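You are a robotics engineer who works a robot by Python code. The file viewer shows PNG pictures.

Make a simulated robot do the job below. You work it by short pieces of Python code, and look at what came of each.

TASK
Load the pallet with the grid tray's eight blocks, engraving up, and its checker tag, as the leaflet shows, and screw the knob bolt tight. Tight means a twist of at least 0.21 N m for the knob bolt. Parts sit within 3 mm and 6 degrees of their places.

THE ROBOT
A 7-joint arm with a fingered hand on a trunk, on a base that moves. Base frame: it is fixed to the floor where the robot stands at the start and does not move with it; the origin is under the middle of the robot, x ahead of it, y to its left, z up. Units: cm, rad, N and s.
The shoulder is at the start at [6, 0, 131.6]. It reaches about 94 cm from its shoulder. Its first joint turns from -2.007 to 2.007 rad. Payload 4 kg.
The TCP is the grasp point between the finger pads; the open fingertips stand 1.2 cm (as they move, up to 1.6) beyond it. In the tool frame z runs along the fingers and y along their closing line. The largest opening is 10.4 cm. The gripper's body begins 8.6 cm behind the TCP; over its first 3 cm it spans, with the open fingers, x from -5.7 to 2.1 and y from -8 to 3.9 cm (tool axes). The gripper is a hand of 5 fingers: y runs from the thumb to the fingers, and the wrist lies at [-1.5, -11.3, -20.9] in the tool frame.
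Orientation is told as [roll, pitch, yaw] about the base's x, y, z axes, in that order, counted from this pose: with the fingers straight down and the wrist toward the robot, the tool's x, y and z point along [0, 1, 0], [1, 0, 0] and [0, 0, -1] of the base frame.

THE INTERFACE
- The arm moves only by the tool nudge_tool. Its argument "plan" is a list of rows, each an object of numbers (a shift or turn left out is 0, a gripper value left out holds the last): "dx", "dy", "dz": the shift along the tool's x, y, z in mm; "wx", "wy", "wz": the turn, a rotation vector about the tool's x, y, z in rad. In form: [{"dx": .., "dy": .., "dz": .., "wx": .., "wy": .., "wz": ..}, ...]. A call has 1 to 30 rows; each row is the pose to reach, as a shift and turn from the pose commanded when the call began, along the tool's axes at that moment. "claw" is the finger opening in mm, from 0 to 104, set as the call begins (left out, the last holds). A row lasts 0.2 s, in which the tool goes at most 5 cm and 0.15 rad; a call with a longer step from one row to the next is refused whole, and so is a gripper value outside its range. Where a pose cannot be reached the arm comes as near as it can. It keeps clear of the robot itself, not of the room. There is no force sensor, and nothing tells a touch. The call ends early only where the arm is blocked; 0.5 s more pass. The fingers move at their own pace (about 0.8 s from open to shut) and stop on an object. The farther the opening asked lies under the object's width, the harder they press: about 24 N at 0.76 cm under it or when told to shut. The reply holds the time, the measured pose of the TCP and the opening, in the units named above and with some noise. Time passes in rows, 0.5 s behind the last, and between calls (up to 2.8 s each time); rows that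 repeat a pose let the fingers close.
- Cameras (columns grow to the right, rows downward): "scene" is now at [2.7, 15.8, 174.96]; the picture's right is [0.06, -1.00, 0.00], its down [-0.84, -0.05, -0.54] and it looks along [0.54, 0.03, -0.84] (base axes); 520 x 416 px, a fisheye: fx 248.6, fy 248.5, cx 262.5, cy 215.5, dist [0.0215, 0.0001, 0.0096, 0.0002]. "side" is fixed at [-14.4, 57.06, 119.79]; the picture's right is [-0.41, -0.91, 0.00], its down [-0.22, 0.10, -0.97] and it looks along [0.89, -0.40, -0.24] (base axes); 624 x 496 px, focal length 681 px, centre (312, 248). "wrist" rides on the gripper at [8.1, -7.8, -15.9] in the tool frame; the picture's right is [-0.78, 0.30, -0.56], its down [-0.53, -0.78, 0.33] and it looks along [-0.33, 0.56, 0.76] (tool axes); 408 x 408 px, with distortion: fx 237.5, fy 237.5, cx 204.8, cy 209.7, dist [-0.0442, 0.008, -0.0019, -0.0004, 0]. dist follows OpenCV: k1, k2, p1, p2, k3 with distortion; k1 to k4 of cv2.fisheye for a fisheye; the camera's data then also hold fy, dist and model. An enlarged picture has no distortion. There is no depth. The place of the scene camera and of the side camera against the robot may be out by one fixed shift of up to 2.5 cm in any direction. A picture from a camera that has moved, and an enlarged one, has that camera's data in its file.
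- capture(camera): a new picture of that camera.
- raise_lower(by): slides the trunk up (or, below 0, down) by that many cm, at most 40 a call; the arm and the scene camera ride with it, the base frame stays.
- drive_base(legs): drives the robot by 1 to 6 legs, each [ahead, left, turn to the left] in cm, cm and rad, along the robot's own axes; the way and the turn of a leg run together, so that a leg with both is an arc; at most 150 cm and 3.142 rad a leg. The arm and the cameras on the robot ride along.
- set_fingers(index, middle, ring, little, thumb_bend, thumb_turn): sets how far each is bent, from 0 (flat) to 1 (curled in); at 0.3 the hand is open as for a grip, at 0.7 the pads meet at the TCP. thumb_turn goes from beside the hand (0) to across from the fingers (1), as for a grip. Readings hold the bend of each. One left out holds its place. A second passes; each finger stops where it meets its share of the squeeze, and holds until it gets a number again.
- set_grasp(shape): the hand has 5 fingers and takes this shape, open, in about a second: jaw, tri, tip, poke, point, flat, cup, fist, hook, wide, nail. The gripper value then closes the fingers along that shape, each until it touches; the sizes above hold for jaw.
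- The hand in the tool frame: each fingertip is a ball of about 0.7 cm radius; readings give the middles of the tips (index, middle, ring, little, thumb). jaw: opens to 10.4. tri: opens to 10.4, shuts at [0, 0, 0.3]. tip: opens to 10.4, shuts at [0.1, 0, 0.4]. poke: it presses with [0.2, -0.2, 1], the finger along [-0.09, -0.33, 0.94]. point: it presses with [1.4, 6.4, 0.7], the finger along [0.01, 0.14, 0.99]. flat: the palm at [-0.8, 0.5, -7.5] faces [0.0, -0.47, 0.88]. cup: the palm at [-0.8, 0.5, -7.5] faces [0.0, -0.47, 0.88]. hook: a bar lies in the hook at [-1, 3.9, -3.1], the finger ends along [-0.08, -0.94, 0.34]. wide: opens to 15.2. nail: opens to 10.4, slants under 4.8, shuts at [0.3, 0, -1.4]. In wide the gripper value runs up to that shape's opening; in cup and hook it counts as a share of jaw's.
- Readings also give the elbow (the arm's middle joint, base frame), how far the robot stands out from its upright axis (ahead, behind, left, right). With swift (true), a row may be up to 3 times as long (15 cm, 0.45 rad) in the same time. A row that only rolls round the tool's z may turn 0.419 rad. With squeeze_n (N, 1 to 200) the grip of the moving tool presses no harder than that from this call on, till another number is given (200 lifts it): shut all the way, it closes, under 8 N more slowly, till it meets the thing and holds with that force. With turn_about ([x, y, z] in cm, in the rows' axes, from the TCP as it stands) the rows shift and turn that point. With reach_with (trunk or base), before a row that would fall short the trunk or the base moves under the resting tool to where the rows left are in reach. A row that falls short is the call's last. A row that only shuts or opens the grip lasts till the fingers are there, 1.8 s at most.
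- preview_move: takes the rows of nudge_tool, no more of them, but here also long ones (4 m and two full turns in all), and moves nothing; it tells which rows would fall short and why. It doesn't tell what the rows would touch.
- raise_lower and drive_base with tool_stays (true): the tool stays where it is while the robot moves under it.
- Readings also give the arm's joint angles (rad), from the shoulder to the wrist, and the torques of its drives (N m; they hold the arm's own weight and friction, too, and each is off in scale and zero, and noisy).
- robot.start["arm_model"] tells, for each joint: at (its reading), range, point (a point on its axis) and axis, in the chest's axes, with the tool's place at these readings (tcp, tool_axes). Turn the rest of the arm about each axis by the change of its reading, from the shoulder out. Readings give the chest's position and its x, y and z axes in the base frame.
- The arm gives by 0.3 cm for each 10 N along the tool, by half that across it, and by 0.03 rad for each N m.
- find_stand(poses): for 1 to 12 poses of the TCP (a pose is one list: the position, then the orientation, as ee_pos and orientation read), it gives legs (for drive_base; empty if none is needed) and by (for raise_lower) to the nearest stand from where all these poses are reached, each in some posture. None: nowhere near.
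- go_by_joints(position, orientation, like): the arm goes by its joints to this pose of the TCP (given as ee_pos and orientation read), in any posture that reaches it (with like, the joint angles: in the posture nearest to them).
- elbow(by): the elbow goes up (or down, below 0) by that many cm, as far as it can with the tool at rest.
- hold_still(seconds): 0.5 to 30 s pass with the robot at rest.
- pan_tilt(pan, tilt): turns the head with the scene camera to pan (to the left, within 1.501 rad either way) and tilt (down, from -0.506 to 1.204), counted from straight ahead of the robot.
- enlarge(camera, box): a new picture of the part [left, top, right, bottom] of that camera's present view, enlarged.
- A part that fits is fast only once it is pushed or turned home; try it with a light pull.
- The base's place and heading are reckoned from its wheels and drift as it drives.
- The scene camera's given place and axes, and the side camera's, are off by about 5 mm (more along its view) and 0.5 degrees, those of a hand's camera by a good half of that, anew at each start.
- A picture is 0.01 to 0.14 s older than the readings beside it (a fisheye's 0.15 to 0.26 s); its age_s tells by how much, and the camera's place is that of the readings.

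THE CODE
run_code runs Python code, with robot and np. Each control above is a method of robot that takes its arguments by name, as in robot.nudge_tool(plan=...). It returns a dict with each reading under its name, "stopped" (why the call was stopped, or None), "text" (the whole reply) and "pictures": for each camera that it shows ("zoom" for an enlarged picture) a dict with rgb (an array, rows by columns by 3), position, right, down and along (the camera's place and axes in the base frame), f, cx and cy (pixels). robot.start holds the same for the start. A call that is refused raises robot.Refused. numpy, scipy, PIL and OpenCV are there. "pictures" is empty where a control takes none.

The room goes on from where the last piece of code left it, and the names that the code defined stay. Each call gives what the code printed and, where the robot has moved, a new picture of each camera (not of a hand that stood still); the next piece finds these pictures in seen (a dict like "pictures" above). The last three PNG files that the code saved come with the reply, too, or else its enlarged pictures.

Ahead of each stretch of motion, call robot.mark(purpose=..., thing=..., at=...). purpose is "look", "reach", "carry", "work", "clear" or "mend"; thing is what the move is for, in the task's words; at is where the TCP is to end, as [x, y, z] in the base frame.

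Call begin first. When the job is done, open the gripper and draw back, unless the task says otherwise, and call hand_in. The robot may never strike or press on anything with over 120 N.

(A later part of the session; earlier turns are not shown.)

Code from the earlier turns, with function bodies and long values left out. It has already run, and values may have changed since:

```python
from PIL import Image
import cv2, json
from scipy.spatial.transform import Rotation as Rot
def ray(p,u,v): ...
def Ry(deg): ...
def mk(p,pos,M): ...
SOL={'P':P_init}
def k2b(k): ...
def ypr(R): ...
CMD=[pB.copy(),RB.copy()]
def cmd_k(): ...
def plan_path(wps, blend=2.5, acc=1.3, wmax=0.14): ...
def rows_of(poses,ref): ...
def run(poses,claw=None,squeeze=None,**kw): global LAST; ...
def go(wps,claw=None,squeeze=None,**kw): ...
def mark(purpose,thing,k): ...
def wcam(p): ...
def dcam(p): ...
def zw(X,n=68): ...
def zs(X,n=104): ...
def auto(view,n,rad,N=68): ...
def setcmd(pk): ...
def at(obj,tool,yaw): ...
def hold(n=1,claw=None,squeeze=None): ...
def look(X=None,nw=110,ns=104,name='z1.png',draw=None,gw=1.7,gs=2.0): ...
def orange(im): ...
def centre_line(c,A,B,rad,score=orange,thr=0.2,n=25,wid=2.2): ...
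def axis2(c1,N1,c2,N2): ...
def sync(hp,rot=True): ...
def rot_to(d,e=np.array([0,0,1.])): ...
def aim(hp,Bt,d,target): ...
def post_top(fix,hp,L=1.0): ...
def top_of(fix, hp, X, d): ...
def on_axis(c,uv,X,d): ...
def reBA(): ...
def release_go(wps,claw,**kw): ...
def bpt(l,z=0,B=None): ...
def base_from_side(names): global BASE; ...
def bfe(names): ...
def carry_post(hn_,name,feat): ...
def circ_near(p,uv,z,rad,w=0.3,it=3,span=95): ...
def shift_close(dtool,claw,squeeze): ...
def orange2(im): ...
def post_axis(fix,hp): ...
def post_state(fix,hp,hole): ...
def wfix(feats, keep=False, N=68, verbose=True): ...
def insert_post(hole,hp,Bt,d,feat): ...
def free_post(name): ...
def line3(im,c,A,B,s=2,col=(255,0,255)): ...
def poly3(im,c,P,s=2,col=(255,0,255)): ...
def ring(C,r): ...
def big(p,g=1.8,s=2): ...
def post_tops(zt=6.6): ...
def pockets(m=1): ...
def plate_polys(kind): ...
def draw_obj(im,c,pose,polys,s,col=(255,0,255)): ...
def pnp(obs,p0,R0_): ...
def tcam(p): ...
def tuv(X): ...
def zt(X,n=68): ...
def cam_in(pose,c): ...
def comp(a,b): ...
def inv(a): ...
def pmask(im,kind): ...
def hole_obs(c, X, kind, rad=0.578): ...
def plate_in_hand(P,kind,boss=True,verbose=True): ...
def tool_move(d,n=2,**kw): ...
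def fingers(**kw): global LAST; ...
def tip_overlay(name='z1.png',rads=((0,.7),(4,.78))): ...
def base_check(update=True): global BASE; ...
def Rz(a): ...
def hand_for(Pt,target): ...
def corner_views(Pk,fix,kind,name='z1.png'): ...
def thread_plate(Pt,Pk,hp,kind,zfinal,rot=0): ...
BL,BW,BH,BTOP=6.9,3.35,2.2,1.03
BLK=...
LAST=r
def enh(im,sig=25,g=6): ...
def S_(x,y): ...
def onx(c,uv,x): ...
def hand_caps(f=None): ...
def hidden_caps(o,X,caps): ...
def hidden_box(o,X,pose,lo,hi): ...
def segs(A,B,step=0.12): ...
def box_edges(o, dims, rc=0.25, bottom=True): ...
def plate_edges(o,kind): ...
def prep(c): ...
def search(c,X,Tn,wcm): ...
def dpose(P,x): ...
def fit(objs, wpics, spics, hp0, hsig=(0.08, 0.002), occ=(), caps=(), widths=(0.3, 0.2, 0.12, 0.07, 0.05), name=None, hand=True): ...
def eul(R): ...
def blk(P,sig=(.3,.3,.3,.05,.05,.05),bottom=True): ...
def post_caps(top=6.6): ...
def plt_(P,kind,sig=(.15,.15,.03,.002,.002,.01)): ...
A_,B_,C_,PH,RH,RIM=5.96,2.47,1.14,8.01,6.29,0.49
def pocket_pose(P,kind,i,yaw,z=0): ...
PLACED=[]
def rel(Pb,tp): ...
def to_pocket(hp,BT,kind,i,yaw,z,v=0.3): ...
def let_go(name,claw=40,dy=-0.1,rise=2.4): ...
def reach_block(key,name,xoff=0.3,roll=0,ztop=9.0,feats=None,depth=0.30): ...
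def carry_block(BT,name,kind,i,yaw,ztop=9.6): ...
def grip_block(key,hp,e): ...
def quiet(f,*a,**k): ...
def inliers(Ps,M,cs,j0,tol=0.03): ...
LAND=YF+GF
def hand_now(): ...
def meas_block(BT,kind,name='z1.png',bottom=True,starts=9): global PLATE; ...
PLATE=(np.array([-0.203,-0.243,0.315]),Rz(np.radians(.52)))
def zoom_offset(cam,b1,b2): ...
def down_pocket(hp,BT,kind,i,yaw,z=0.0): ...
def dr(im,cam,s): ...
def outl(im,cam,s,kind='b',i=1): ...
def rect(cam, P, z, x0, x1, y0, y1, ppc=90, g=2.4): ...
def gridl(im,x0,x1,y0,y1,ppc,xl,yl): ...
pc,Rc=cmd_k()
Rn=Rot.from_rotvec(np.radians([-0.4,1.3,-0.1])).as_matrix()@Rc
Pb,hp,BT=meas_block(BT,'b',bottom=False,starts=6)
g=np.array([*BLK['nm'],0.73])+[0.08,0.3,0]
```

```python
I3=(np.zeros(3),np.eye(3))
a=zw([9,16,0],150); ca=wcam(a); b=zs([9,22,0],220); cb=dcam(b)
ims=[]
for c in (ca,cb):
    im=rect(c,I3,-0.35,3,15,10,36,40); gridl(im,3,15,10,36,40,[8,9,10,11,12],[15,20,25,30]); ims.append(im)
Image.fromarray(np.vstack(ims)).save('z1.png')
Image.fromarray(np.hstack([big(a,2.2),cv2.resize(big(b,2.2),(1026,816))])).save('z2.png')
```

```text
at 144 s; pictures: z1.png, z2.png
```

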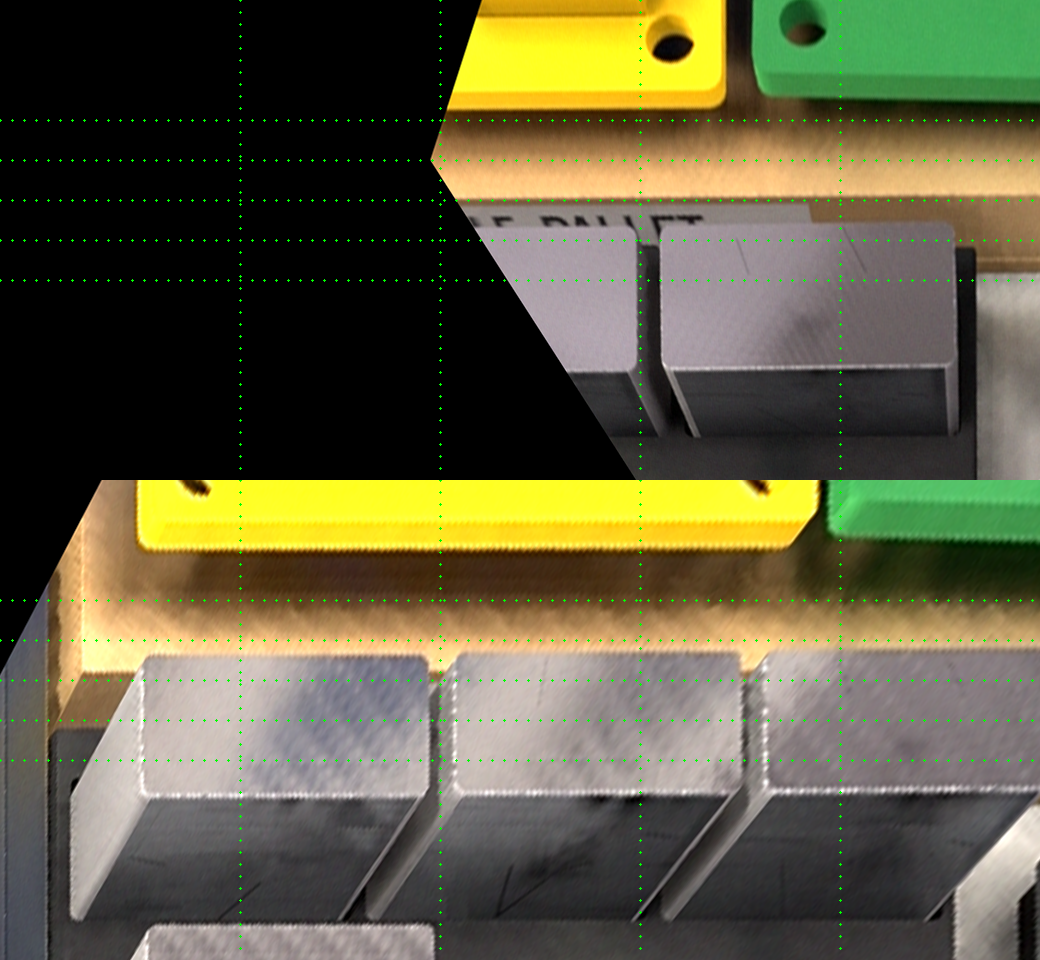

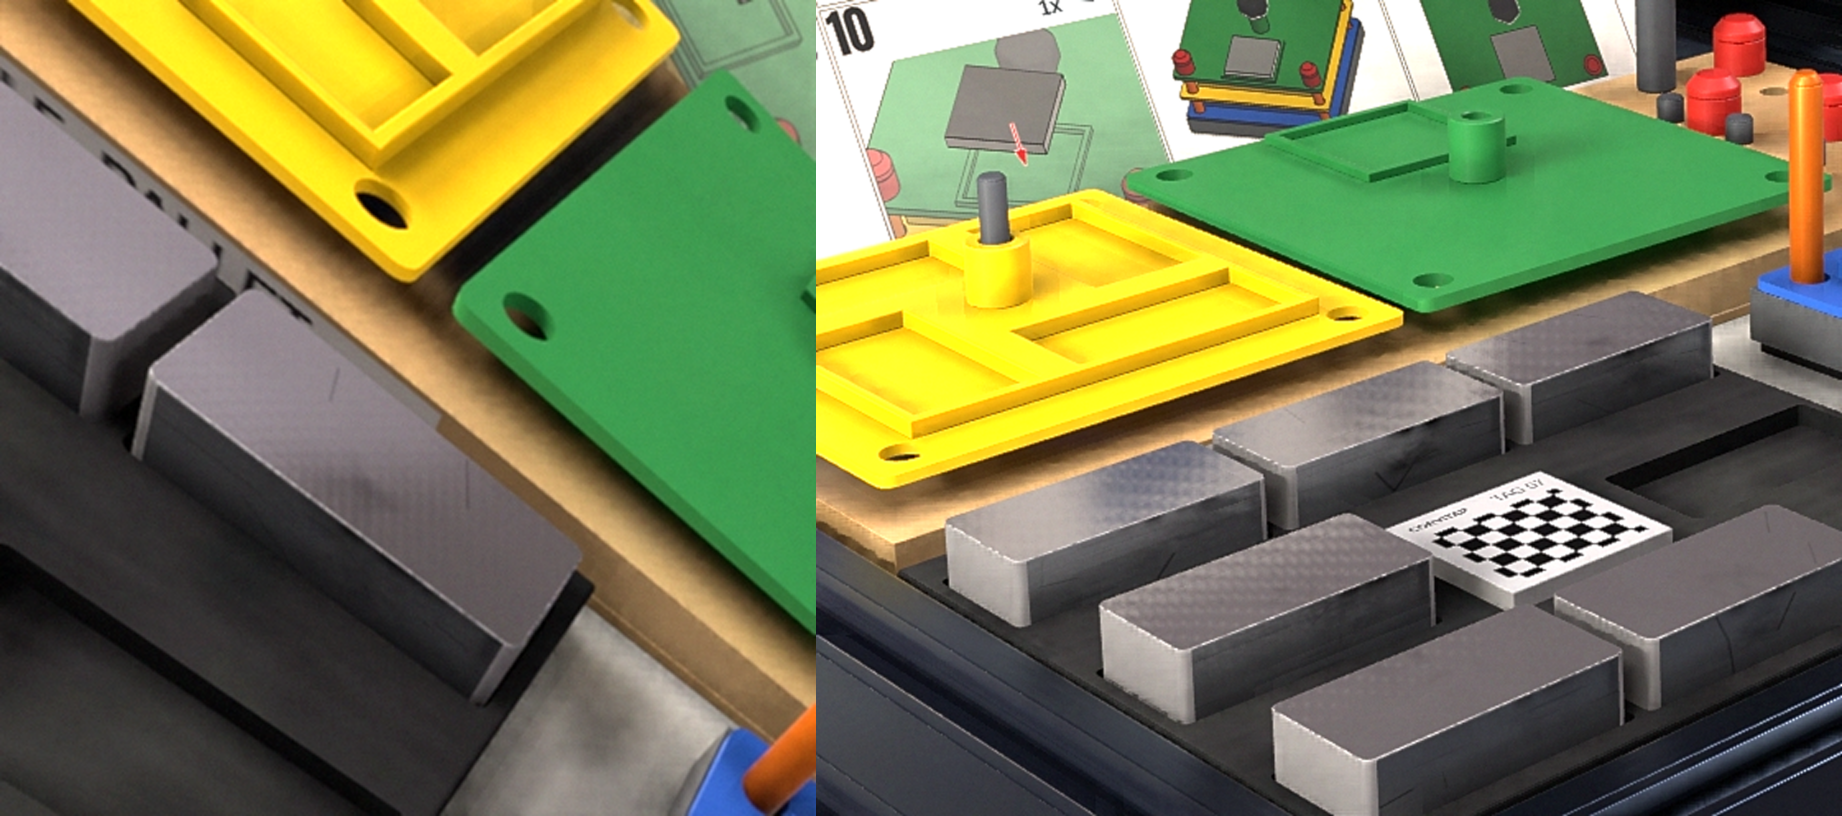

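```python
def reach_block(key,name,xoff=0.3,roll=0,ztop=9.0,feats=None,depth=0.30,claw=46):
    Rg=Rot.from_euler('x',-roll,degrees=True).as_matrix()@Ry(0)
    g=np.array([BLK[key][0]+0.05,BLK[key][1]+xoff,BTOP-depth]); pc=cmd_k()[0]
    mark('reach',name,g)
    r=go([(np.r_[pc[:2],ztop],None,2.2),(np.r_[g[:2],ztop-0.6],Rg,3.8),(g,Rg,1.5)],claw=claw,blend=1.8)
    fix,hp=wfix(feats or LAND,verbose=False)
    e=hp[0]-g; print('pick error',e.round(2))
    return hp,e,g
sync(hp)
let_go('second block',40)
hp,e,g=reach_block('fr','third block',claw=44)
look(g,130,130)
```

```text
t 146.0 tcp [-4.454  2.766  4.474] ypr [-1.18 -1.41 -0.81] err [-0.03  0.18 -0.09] w 4.09 stop None q [-1.02  1.26 -0.92  2.2  -0.51 -0.76  1.35]
t 150.0 tcp [ 6.3   15.92   0.974] ypr [-0.27  0.14 -0.35] err [-0.02  0.    0.24] w 4.43 stop None q [-0.96  1.26 -0.74  1.7  -0.8  -0.3   1.7 ]
3 feat; hand [ 6.285 15.859  0.934] [ 0.01 -0.16 -0.46] vs cmd [-0.04 -0.06  0.2 ] dx [ 0.016 -0.048  0.03   0.001 -0.001 -0.004] res 0.3
pick error [-0.04 -0.06  0.2 ]
at 150 s; pictures: scene, wrist, side, z1.png
```

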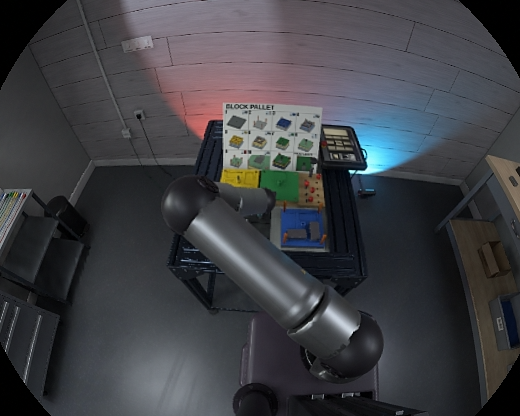

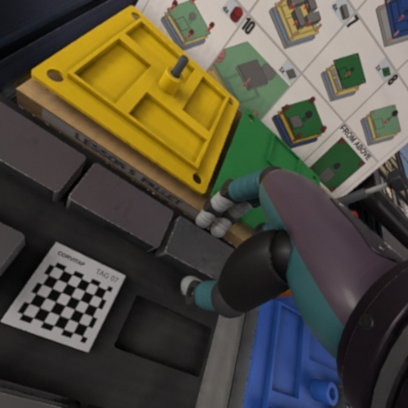

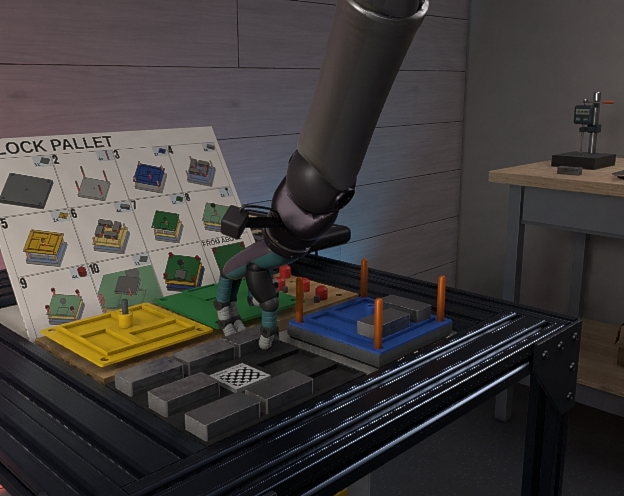

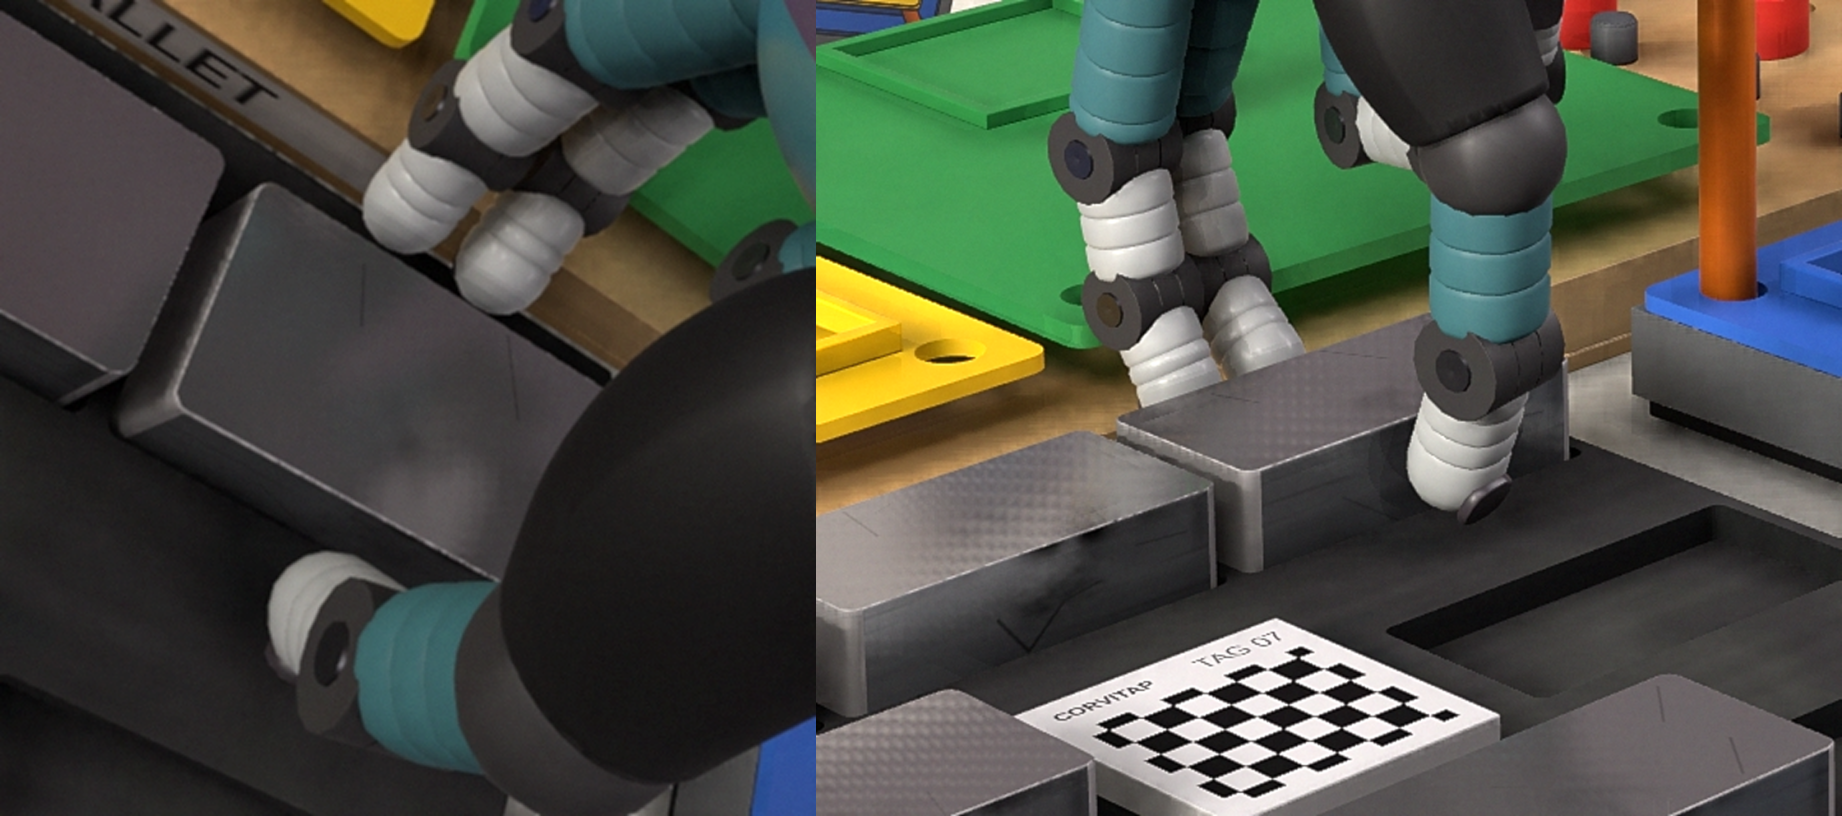

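```python
BT=grip_block('fr',hp,e*np.array([1,1,0.8]))
Pb,hp,BT=carry_block(BT,'third block','b',0,-90)
```

```text
t 151.0 tcp [ 6.29  15.893  0.654] ypr [-0.27  0.14 -0.35] err [-0.03 -0.03 -0.12] w 2.93 stop None q [-0.96  1.26 -0.74  1.7  -0.8  -0.3   1.7 ]
[[0.87, 2.13, 0.39], [-0.86, 2.16, 0.39]] [0.04, -2.2, 0.33]
t 155.9 tcp [2.463 3.912 3.081] ypr [ -0.2   -0.15 -89.79] err [ 0.01 -0.01 -0.22] w 2.6 stop None q [-0.61  1.1  -0.34  1.51 -0.39  0.86  2.27]
[[0.87, 2.13, 0.39], [-0.86, 2.16, 0.39]] [-0.03, -2.14, 0.33]
landmarks 1 scores [236, 235, 235, 234, 233, 232, 232, 232, 231]
c0 o0 n109 0.007; c0 o1 n98 0.028; c1 o0 n108 0.014; c1 o1 n263 0.031; c2 o0 n159 0.007; c2 o1 n198 0.006; c3 o0 n170 0.009; c3 o1 n313 0.009
plate [-0.203 -0.23   0.315] 0.66 hand-cmd [-0.19 -0.01 -0.13] block in hand [-0.343  0.02   1.865] turned [ 0.33 -0.24 -0.06]
  block vs pocket: across 0.071 along -0.238 height 0.986, angles [-0.25  0.23  0.24]
at 156 s; pictures: scene, wrist, side, z1.png
```

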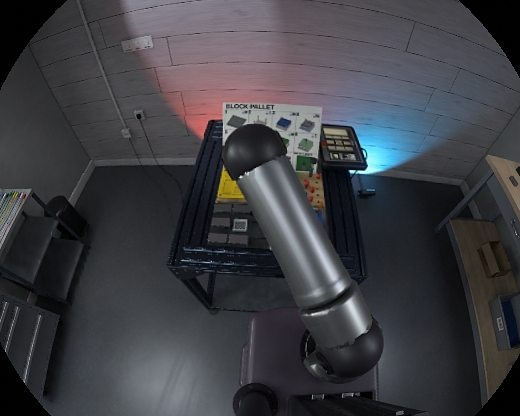

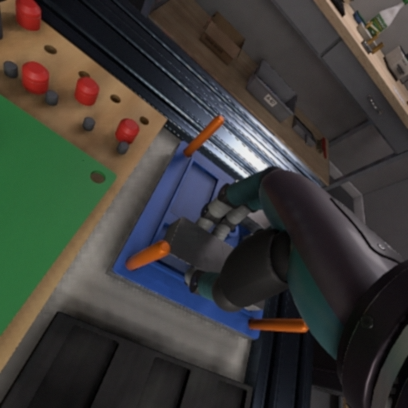

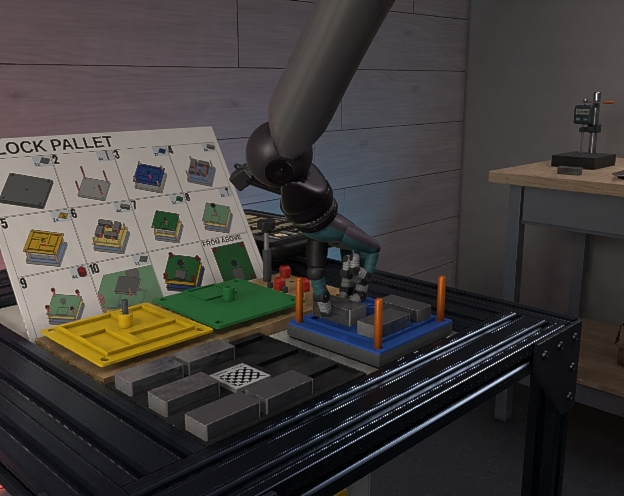

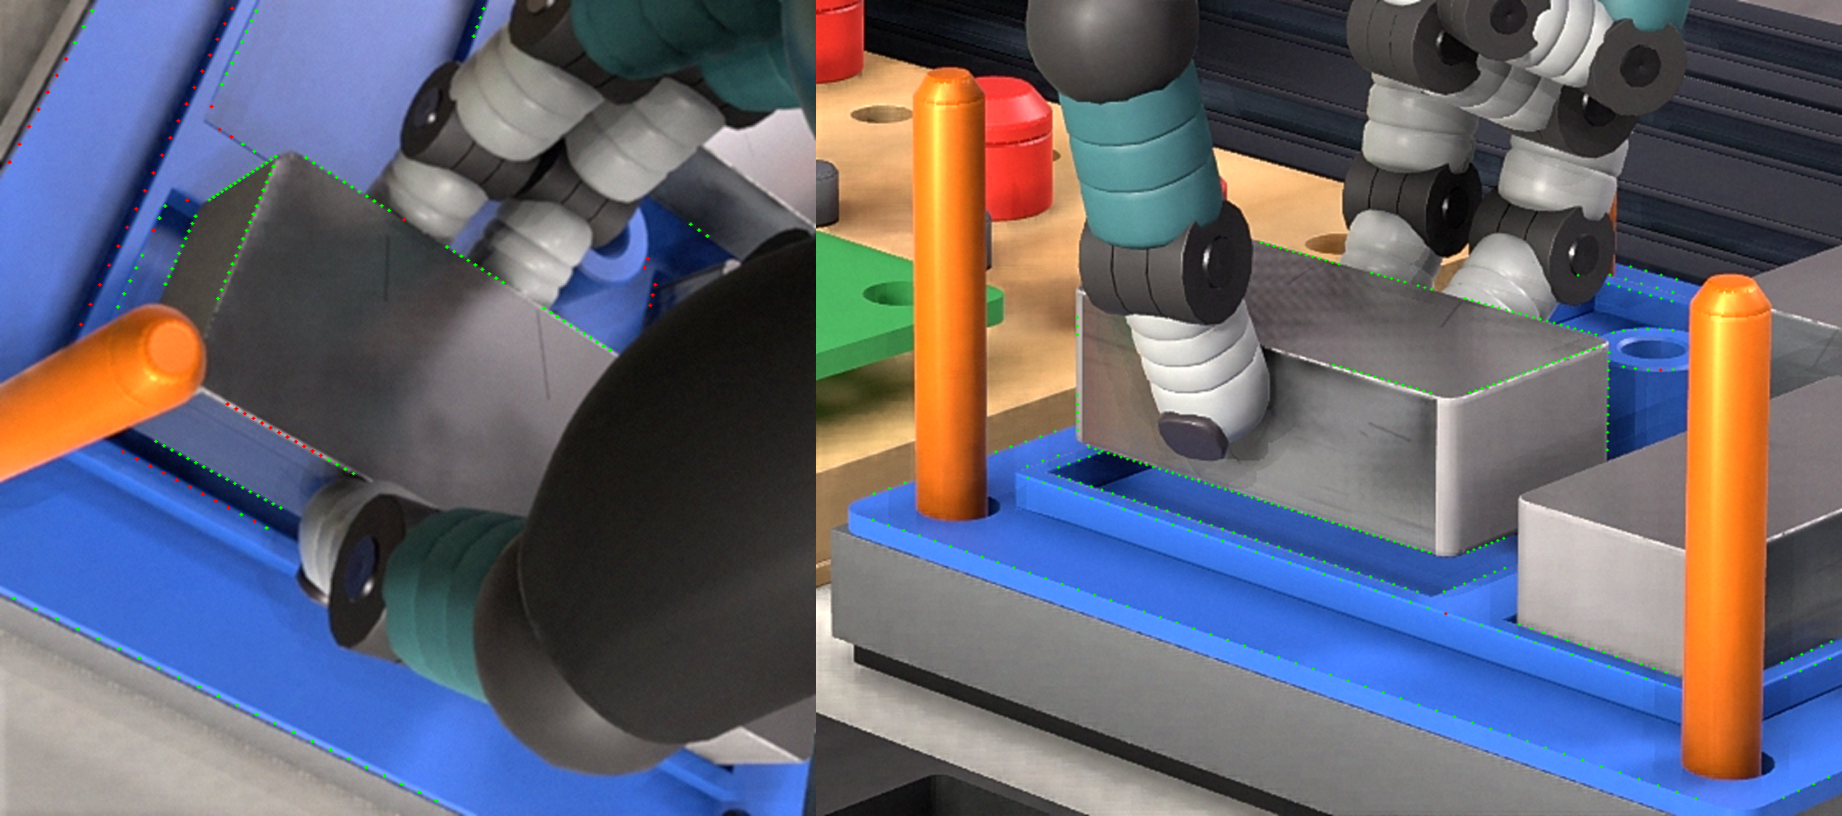

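```python
def pp(kind,i,yaw,z,ac=0.03,al=0.0):
    t=pocket_pose(PLATE,kind,i,yaw,z); return t[0]+t[1]@[ac,al,0],t[1]
def to_pocket(hp,BT,kind,i,yaw,z,v=0.3,ac=0.03,al=0.0):
    sync(hp); p,R=hand_for(BT,pp(kind,i,yaw,z,ac,al)); return go([(p,R,v)])
def down_pocket(hp,BT,kind,i,yaw,z=-0.03,ac=0.03,al=0.0):
    sync(hp); p,R=hand_for(BT,pp(kind,i,yaw,z,ac,al)); pc=cmd_k()[0]
    a=(k2b(np.r_[p[:2],pc[2]-0.02]),SOL['Rk']@R)
    return run([a]+[(k2b(np.r_[p[:2],pc[2]+(p[2]-pc[2])*t]),a[1]) for t in (0.15,0.45,0.8,1)])
to_pocket(hp,BT,'b',0,-90,RIM+0.14)
Pb,hp,BT=meas_block(BT,'b'); q=rel(Pb,pocket_pose(PLATE,'b',0,-90))
```

```text
t 156.8 tcp [2.515 4.106 2.721] ypr [ -0.02  -0.15 -90.08] err [ 0.02  0.15 -0.09] w 2.6 stop None q [-0.61  1.12 -0.34  1.5  -0.38  0.86  2.28]
landmarks 1 scores [227, 226, 226, 226, 225, 225, 225, 224, 224]
c0 o0 n102 0.011; c0 o1 n97 0.016; c1 o0 n99 0.016; c1 o1 n251 0.032; c2 o0 n165 0.007; c2 o1 n194 0.005; c3 o0 n161 0.010; c3 o1 n318 0.009
plate [-0.201 -0.233  0.314] 0.66 hand-cmd [-0.03  0.12  0.03] block in hand [-0.356  0.045  1.888] turned [ 0.21 -0.04  0.1 ]
  block vs pocket: across -0.072 along -0.043 height 0.639, angles [ 0.06  0.32 -0.13]
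at 157 s; pictures: scene, wrist, side, z1.png
```

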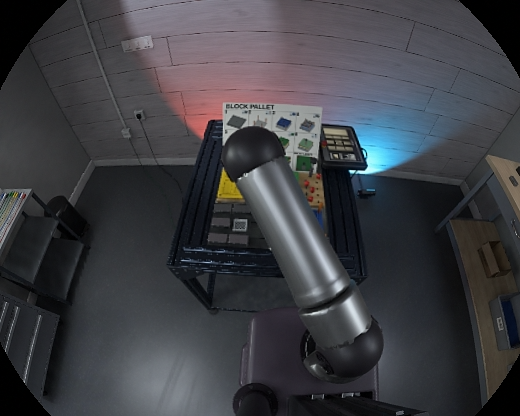

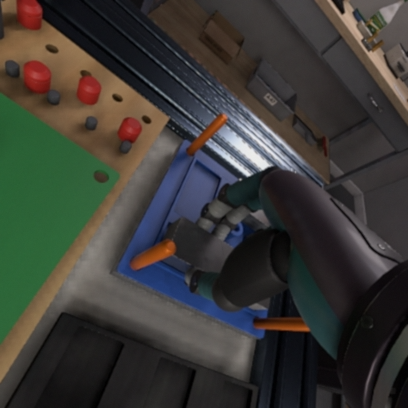

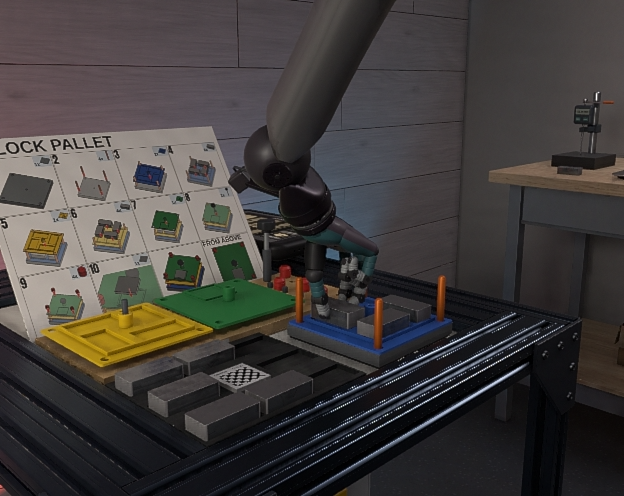

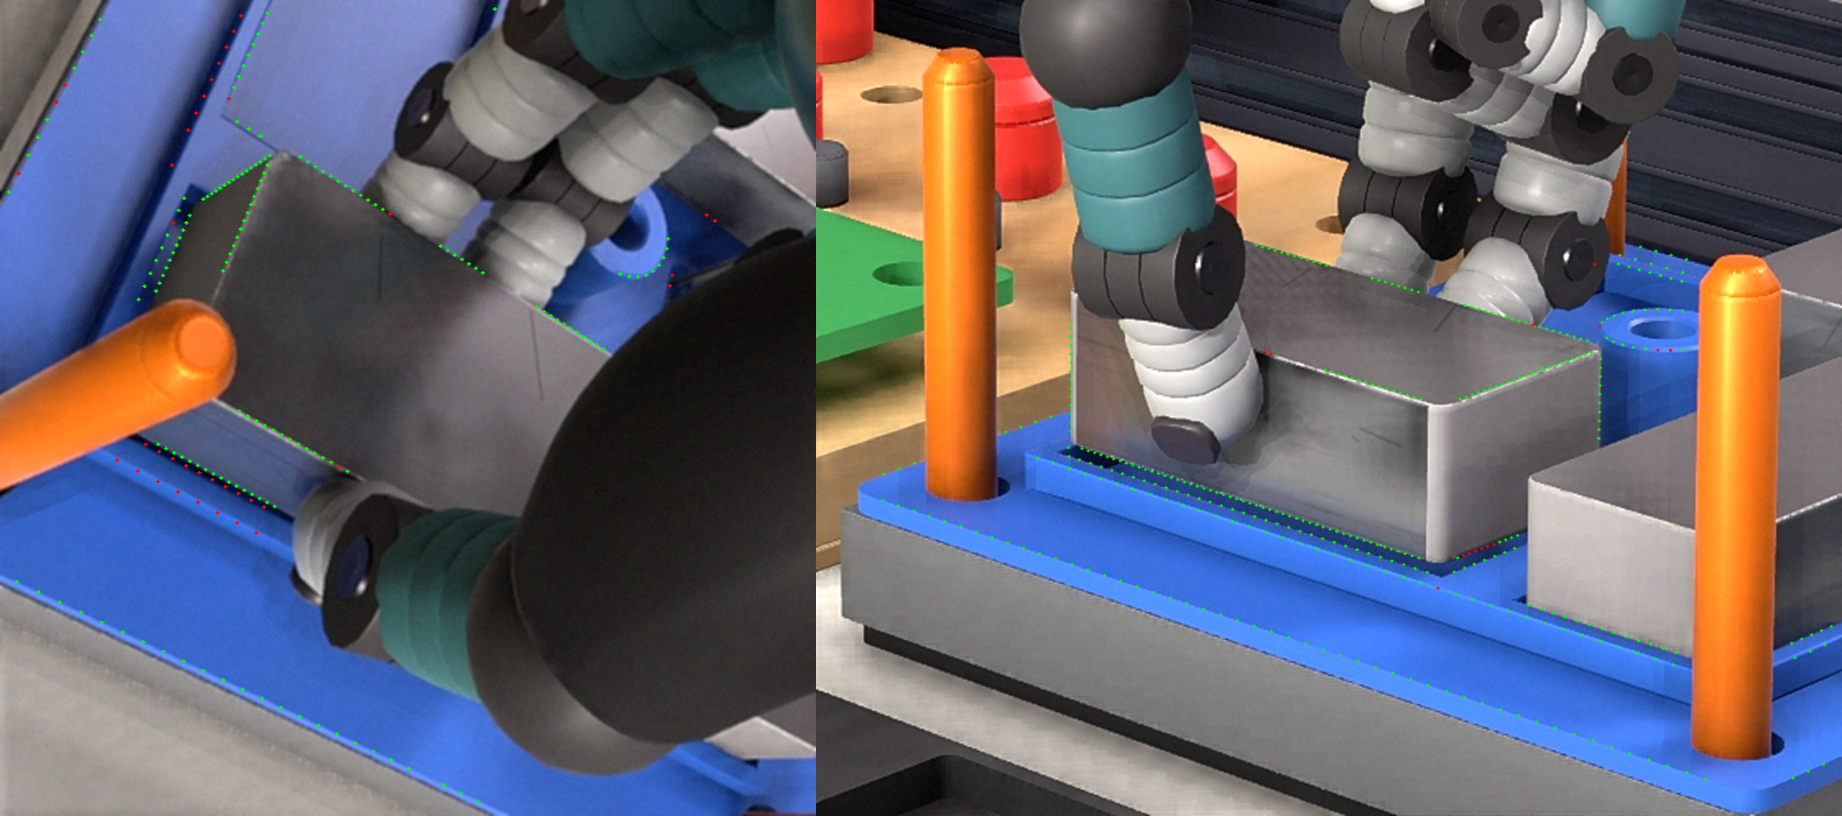

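```python
down_pocket(hp,BT,'b',0,-90,ac=0.04,al=0.01)
Pb,hp,BT=meas_block(BT,'b',bottom=False,starts=5); q=rel(Pb,pocket_pose(PLATE,'b',0,-90))
```

```text
t 158.1 tcp [2.625 4.001 2.201] ypr [  0.09  -0.78 -90.02] err [0.1  0.02 0.03] w 2.6 stop None q [-0.61  1.14 -0.34  1.48 -0.38  0.86  2.28]
landmarks 1 scores [147, 143, 143, 142, 141]
c0 o0 n62 0.009; c0 o1 n83 0.020; c1 o0 n70 0.028; c1 o1 n235 0.017; c2 o0 n100 0.007; c2 o1 n181 0.005; c3 o0 n100 0.009; c3 o1 n301 0.009
plate [-0.199 -0.239  0.312] 0.65 hand-cmd [ 0.07 -0.03  0.01] block in hand [-0.342  0.09   1.917] turned [-1.41  0.25 -0.43]
  block vs pocket: across 0.111 along 0.085 height -0.042, angles [ 0.16 -1.52  0.2 ]
at 158 s; pictures: scene, wrist, side, z1.png
```

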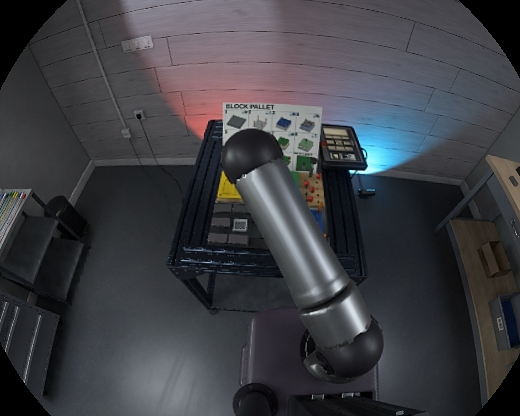

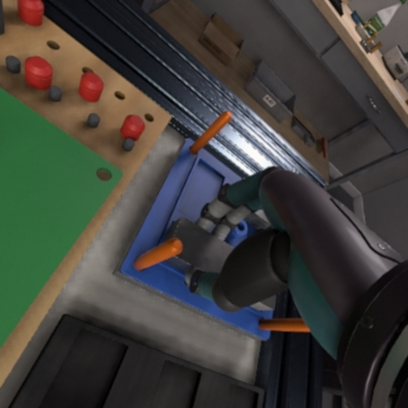

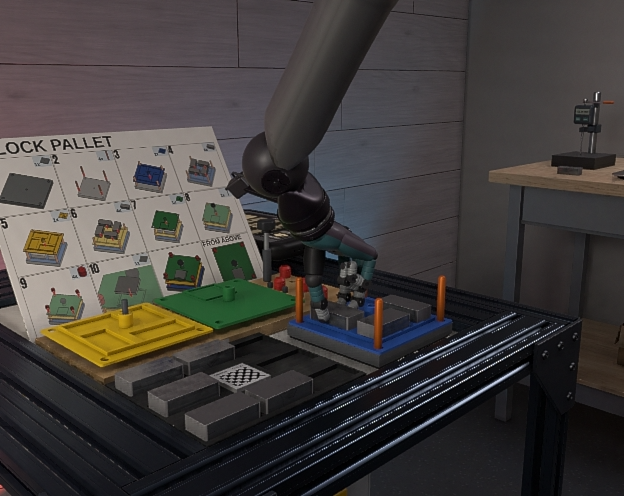

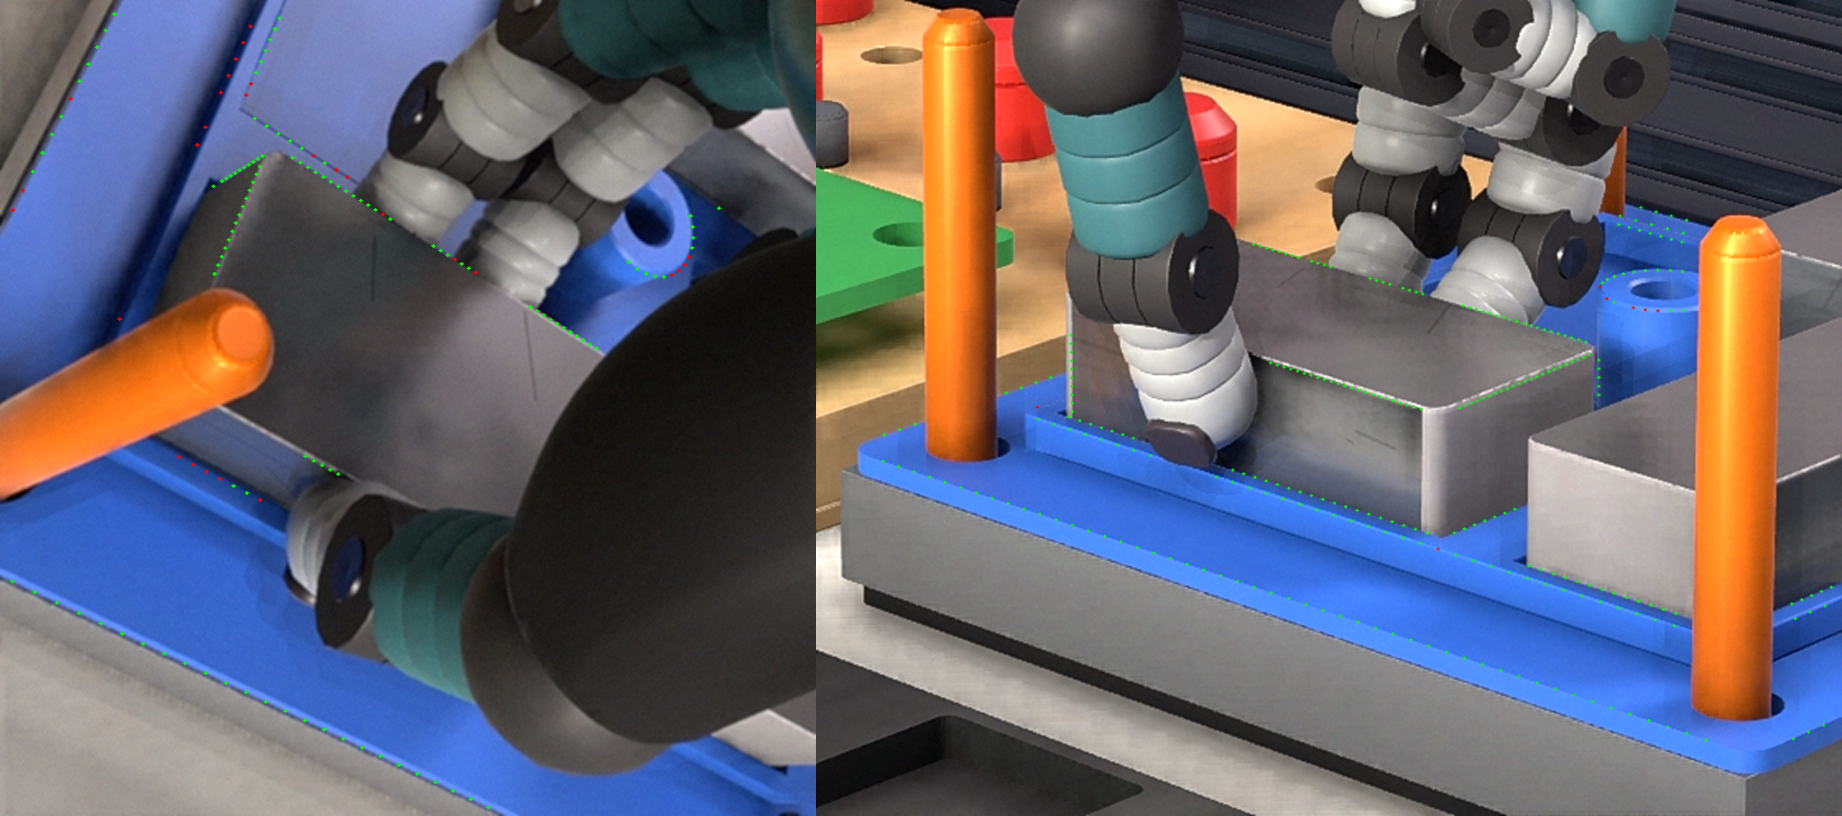

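```python
PLACED.append(pocket_pose(PLATE,'b',0,-90))
X=hp[0]+hp[1]@[0,-2.8,-0.5]
a=zw(X,80); b=zs(X,60); TH_w,TH_s=a,b
Image.fromarray(np.hstack([big(a,2.6),cv2.resize(big(b,2.6),(1026,816))])).save('z1.png')
```

```text
at 158 s; pictures: z1.png
```

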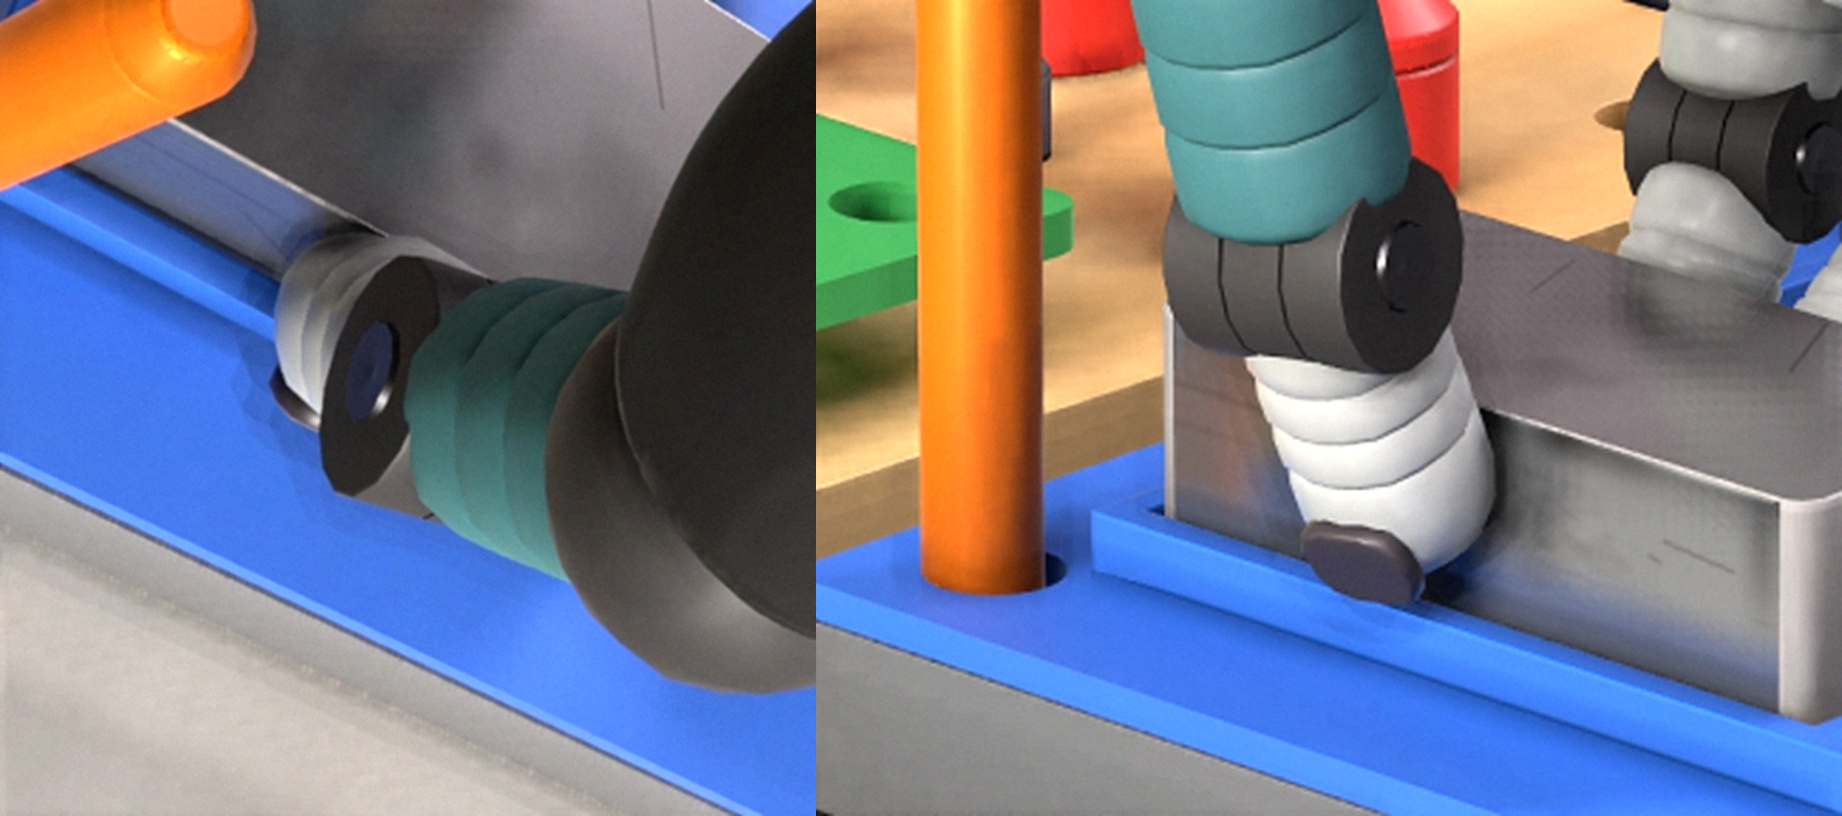

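```python
cw=mk(TH_w,hp[0]+hp[1]@SOL['wp'],hp[1]@SOL['wm']) if False else wcam(TH_w); cs_=dcam(TH_s)
o1,d1=ray(cw,378/2,376/2); o2,d2=ray(cs_,(1401-816)/1.6442,265/1.6452)
T=lambda o,d:(hp[1].T@(o-hp[0]),hp[1].T@d)
(o1,d1),(o2,d2)=T(o1,d1),T(o2,d2)
t=np.linalg.solve(np.c_[d1[1:],-d2[1:]],(o2-o1)[1:]); print(o1+t[0]*d1,o2+t[1]*d2)
for uv in [((1365-816)/1.6442,600/1.6452)]:
    o,d=T(*ray(cs_,*uv)); print('nail',o+d*(0-o[0])/d[0])
print(LAST['fingertips'])
```

```text
[ 1.127 -3.301 -2.057] [-1.179 -3.301 -2.057]
nail [ 0.    -2.508  1.157]
[[0.87, 2.13, 0.39], [-0.86, 2.16, 0.39], [-2.45, -0.38, -6.5], [-3.69, -0.57, -7.1], [-0.03, -2.14, 0.33]]
at 158 s; pictures: none, as the robot has not moved
```

```python
sync(hp)
let_go('third block',40)
hp,e,g=reach_block('fm','fourth block',xoff=0.85,roll=12,claw=44,depth=0.25)
look(g,130,130)
```

```text
t 160.2 tcp [2.764 4.14  4.491] ypr [  0.09  -0.78 -90.02] err [ 0.18  0.09 -0.1 ] w 4.0 stop None q [-0.62  1.08 -0.35  1.51 -0.38  0.89  2.26]
t 164.5 tcp [ 6.333 23.923  0.807] ypr [-12.3    0.02  -0.01] err [0.08 0.02 0.03] w 4.28 stop None q [-0.85  1.16 -0.31  1.47 -1.07  0.33  1.7 ]
2 feat; hand [ 6.382 23.865  0.917] [-11.94  -0.14  -0.02] vs cmd [ 0.13 -0.03  0.14] dx [ 0.076 -0.011  0.088  0.002 -0.    -0.002] res 0.2
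pick error [ 0.13 -0.03  0.14]
at 164 s; pictures: scene, wrist, side, z1.png
```

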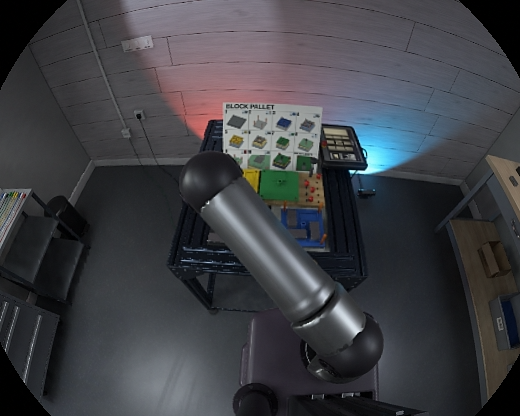

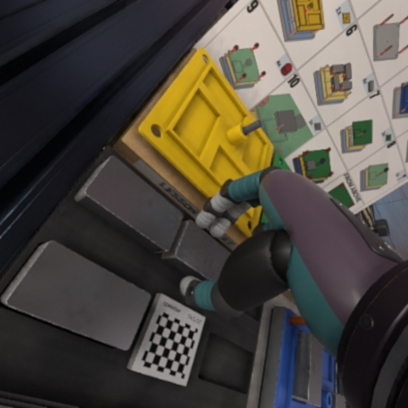

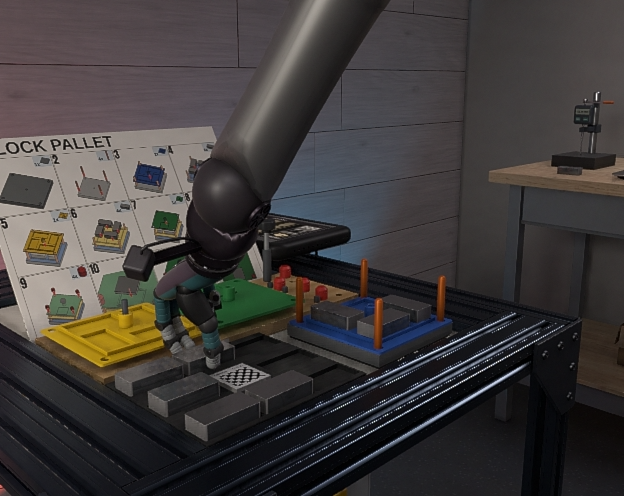

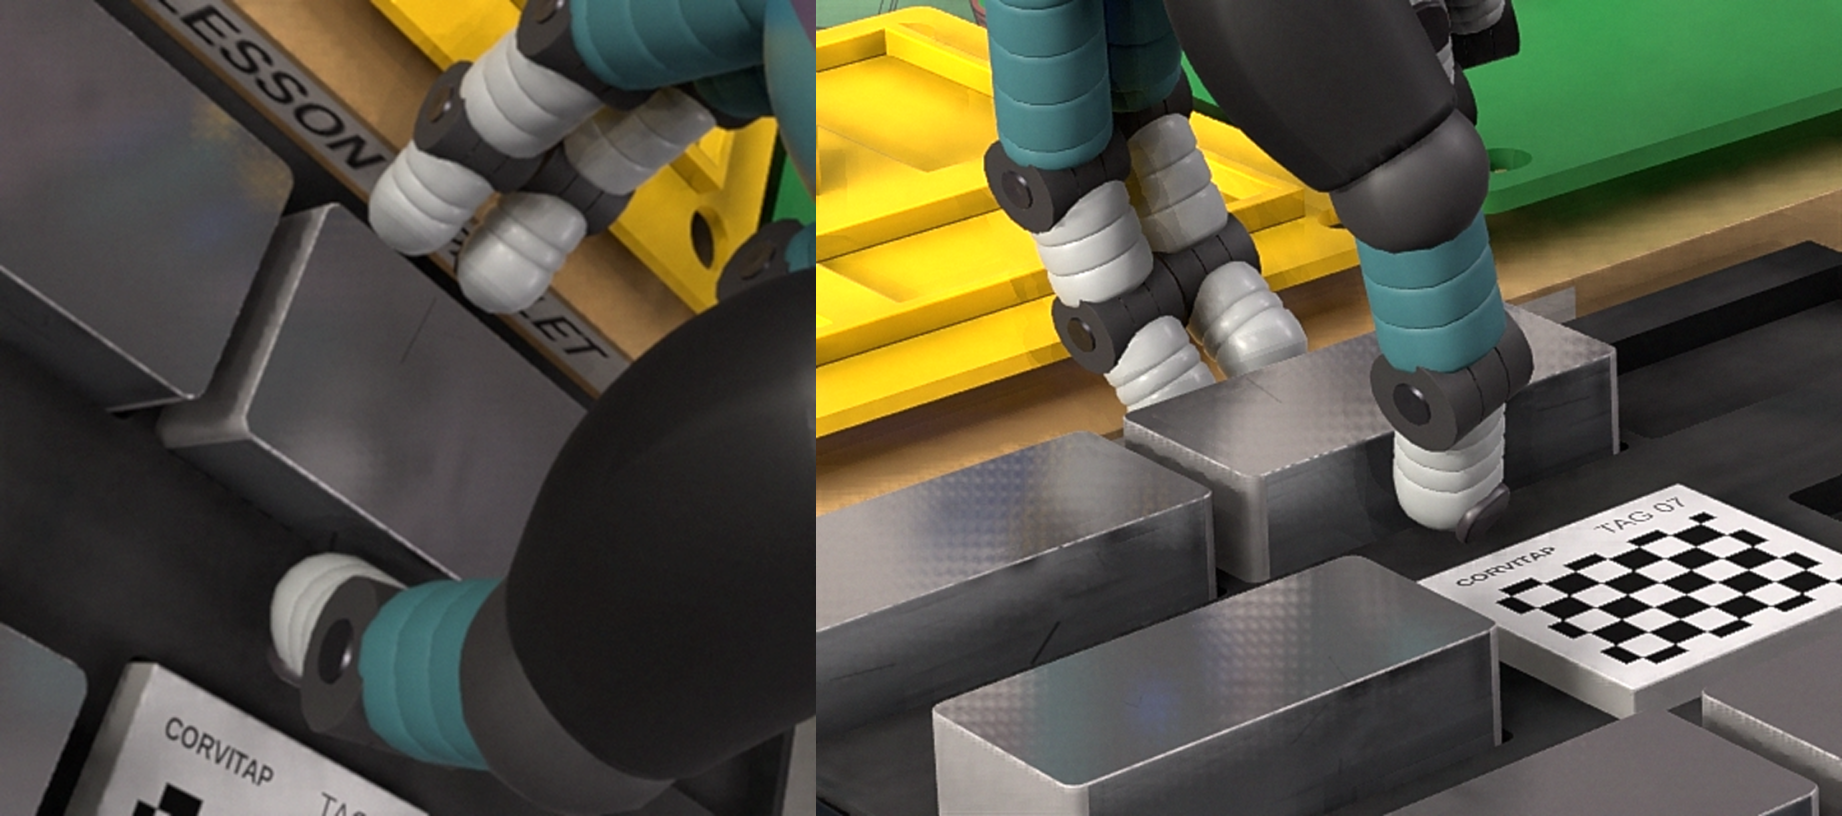

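```python
BT=grip_block('fm',hp,e)
Pb,hp,BT=carry_block(BT,'fourth block','b',3,0)
X=bpt('FR',6.6); ca,cb=look(X,120,90,name='z2.png')
```

```text
t 165.4 tcp [ 6.322 23.98   0.817] ypr [-12.24  -0.32  -0.18] err [0.07 0.08 0.04] w 2.92 stop None q [-0.86  1.17 -0.32  1.47 -1.08  0.33  1.71]
[[0.83, 2.13, 0.4], [-0.78, 2.13, 0.4]] [-0.01, -2.35, 0.34]
t 169.9 tcp [ 3.982 -1.703  3.259] ypr [-12.24   0.02   0.51] err [-0.05  0.04 -0.04] w 2.51 stop None q [-0.89  1.35 -0.97  1.92 -0.74 -0.55  1.45]
[[0.85, 1.99, 0.35], [-0.83, 1.98, 0.39]] [-0.05, -2.3, 0.32]
landmarks 2 scores [180, 180, 180, 180, 180, 179, 177, 168, 166]
c0 o0 n116 0.006; c0 o1 n94 0.011; c1 o0 n109 0.027; c1 o1 n260 0.023; c2 o0 n102 0.010; c2 o1 n169 0.005; c3 o0 n100 0.011; c3 o1 n301 0.009
plate [-0.189 -0.234  0.307] 0.72 hand-cmd [-0.08  0.03 -0.05] block in hand [-0.414 -0.075  2.313] turned [ 0.16  2.26 -0.22]
  block vs pocket: across -0.116 along -0.022 height 0.775, angles [2.28 0.15 0.01]
at 170 s; pictures: scene, wrist, side, z1.png, z2.png
```

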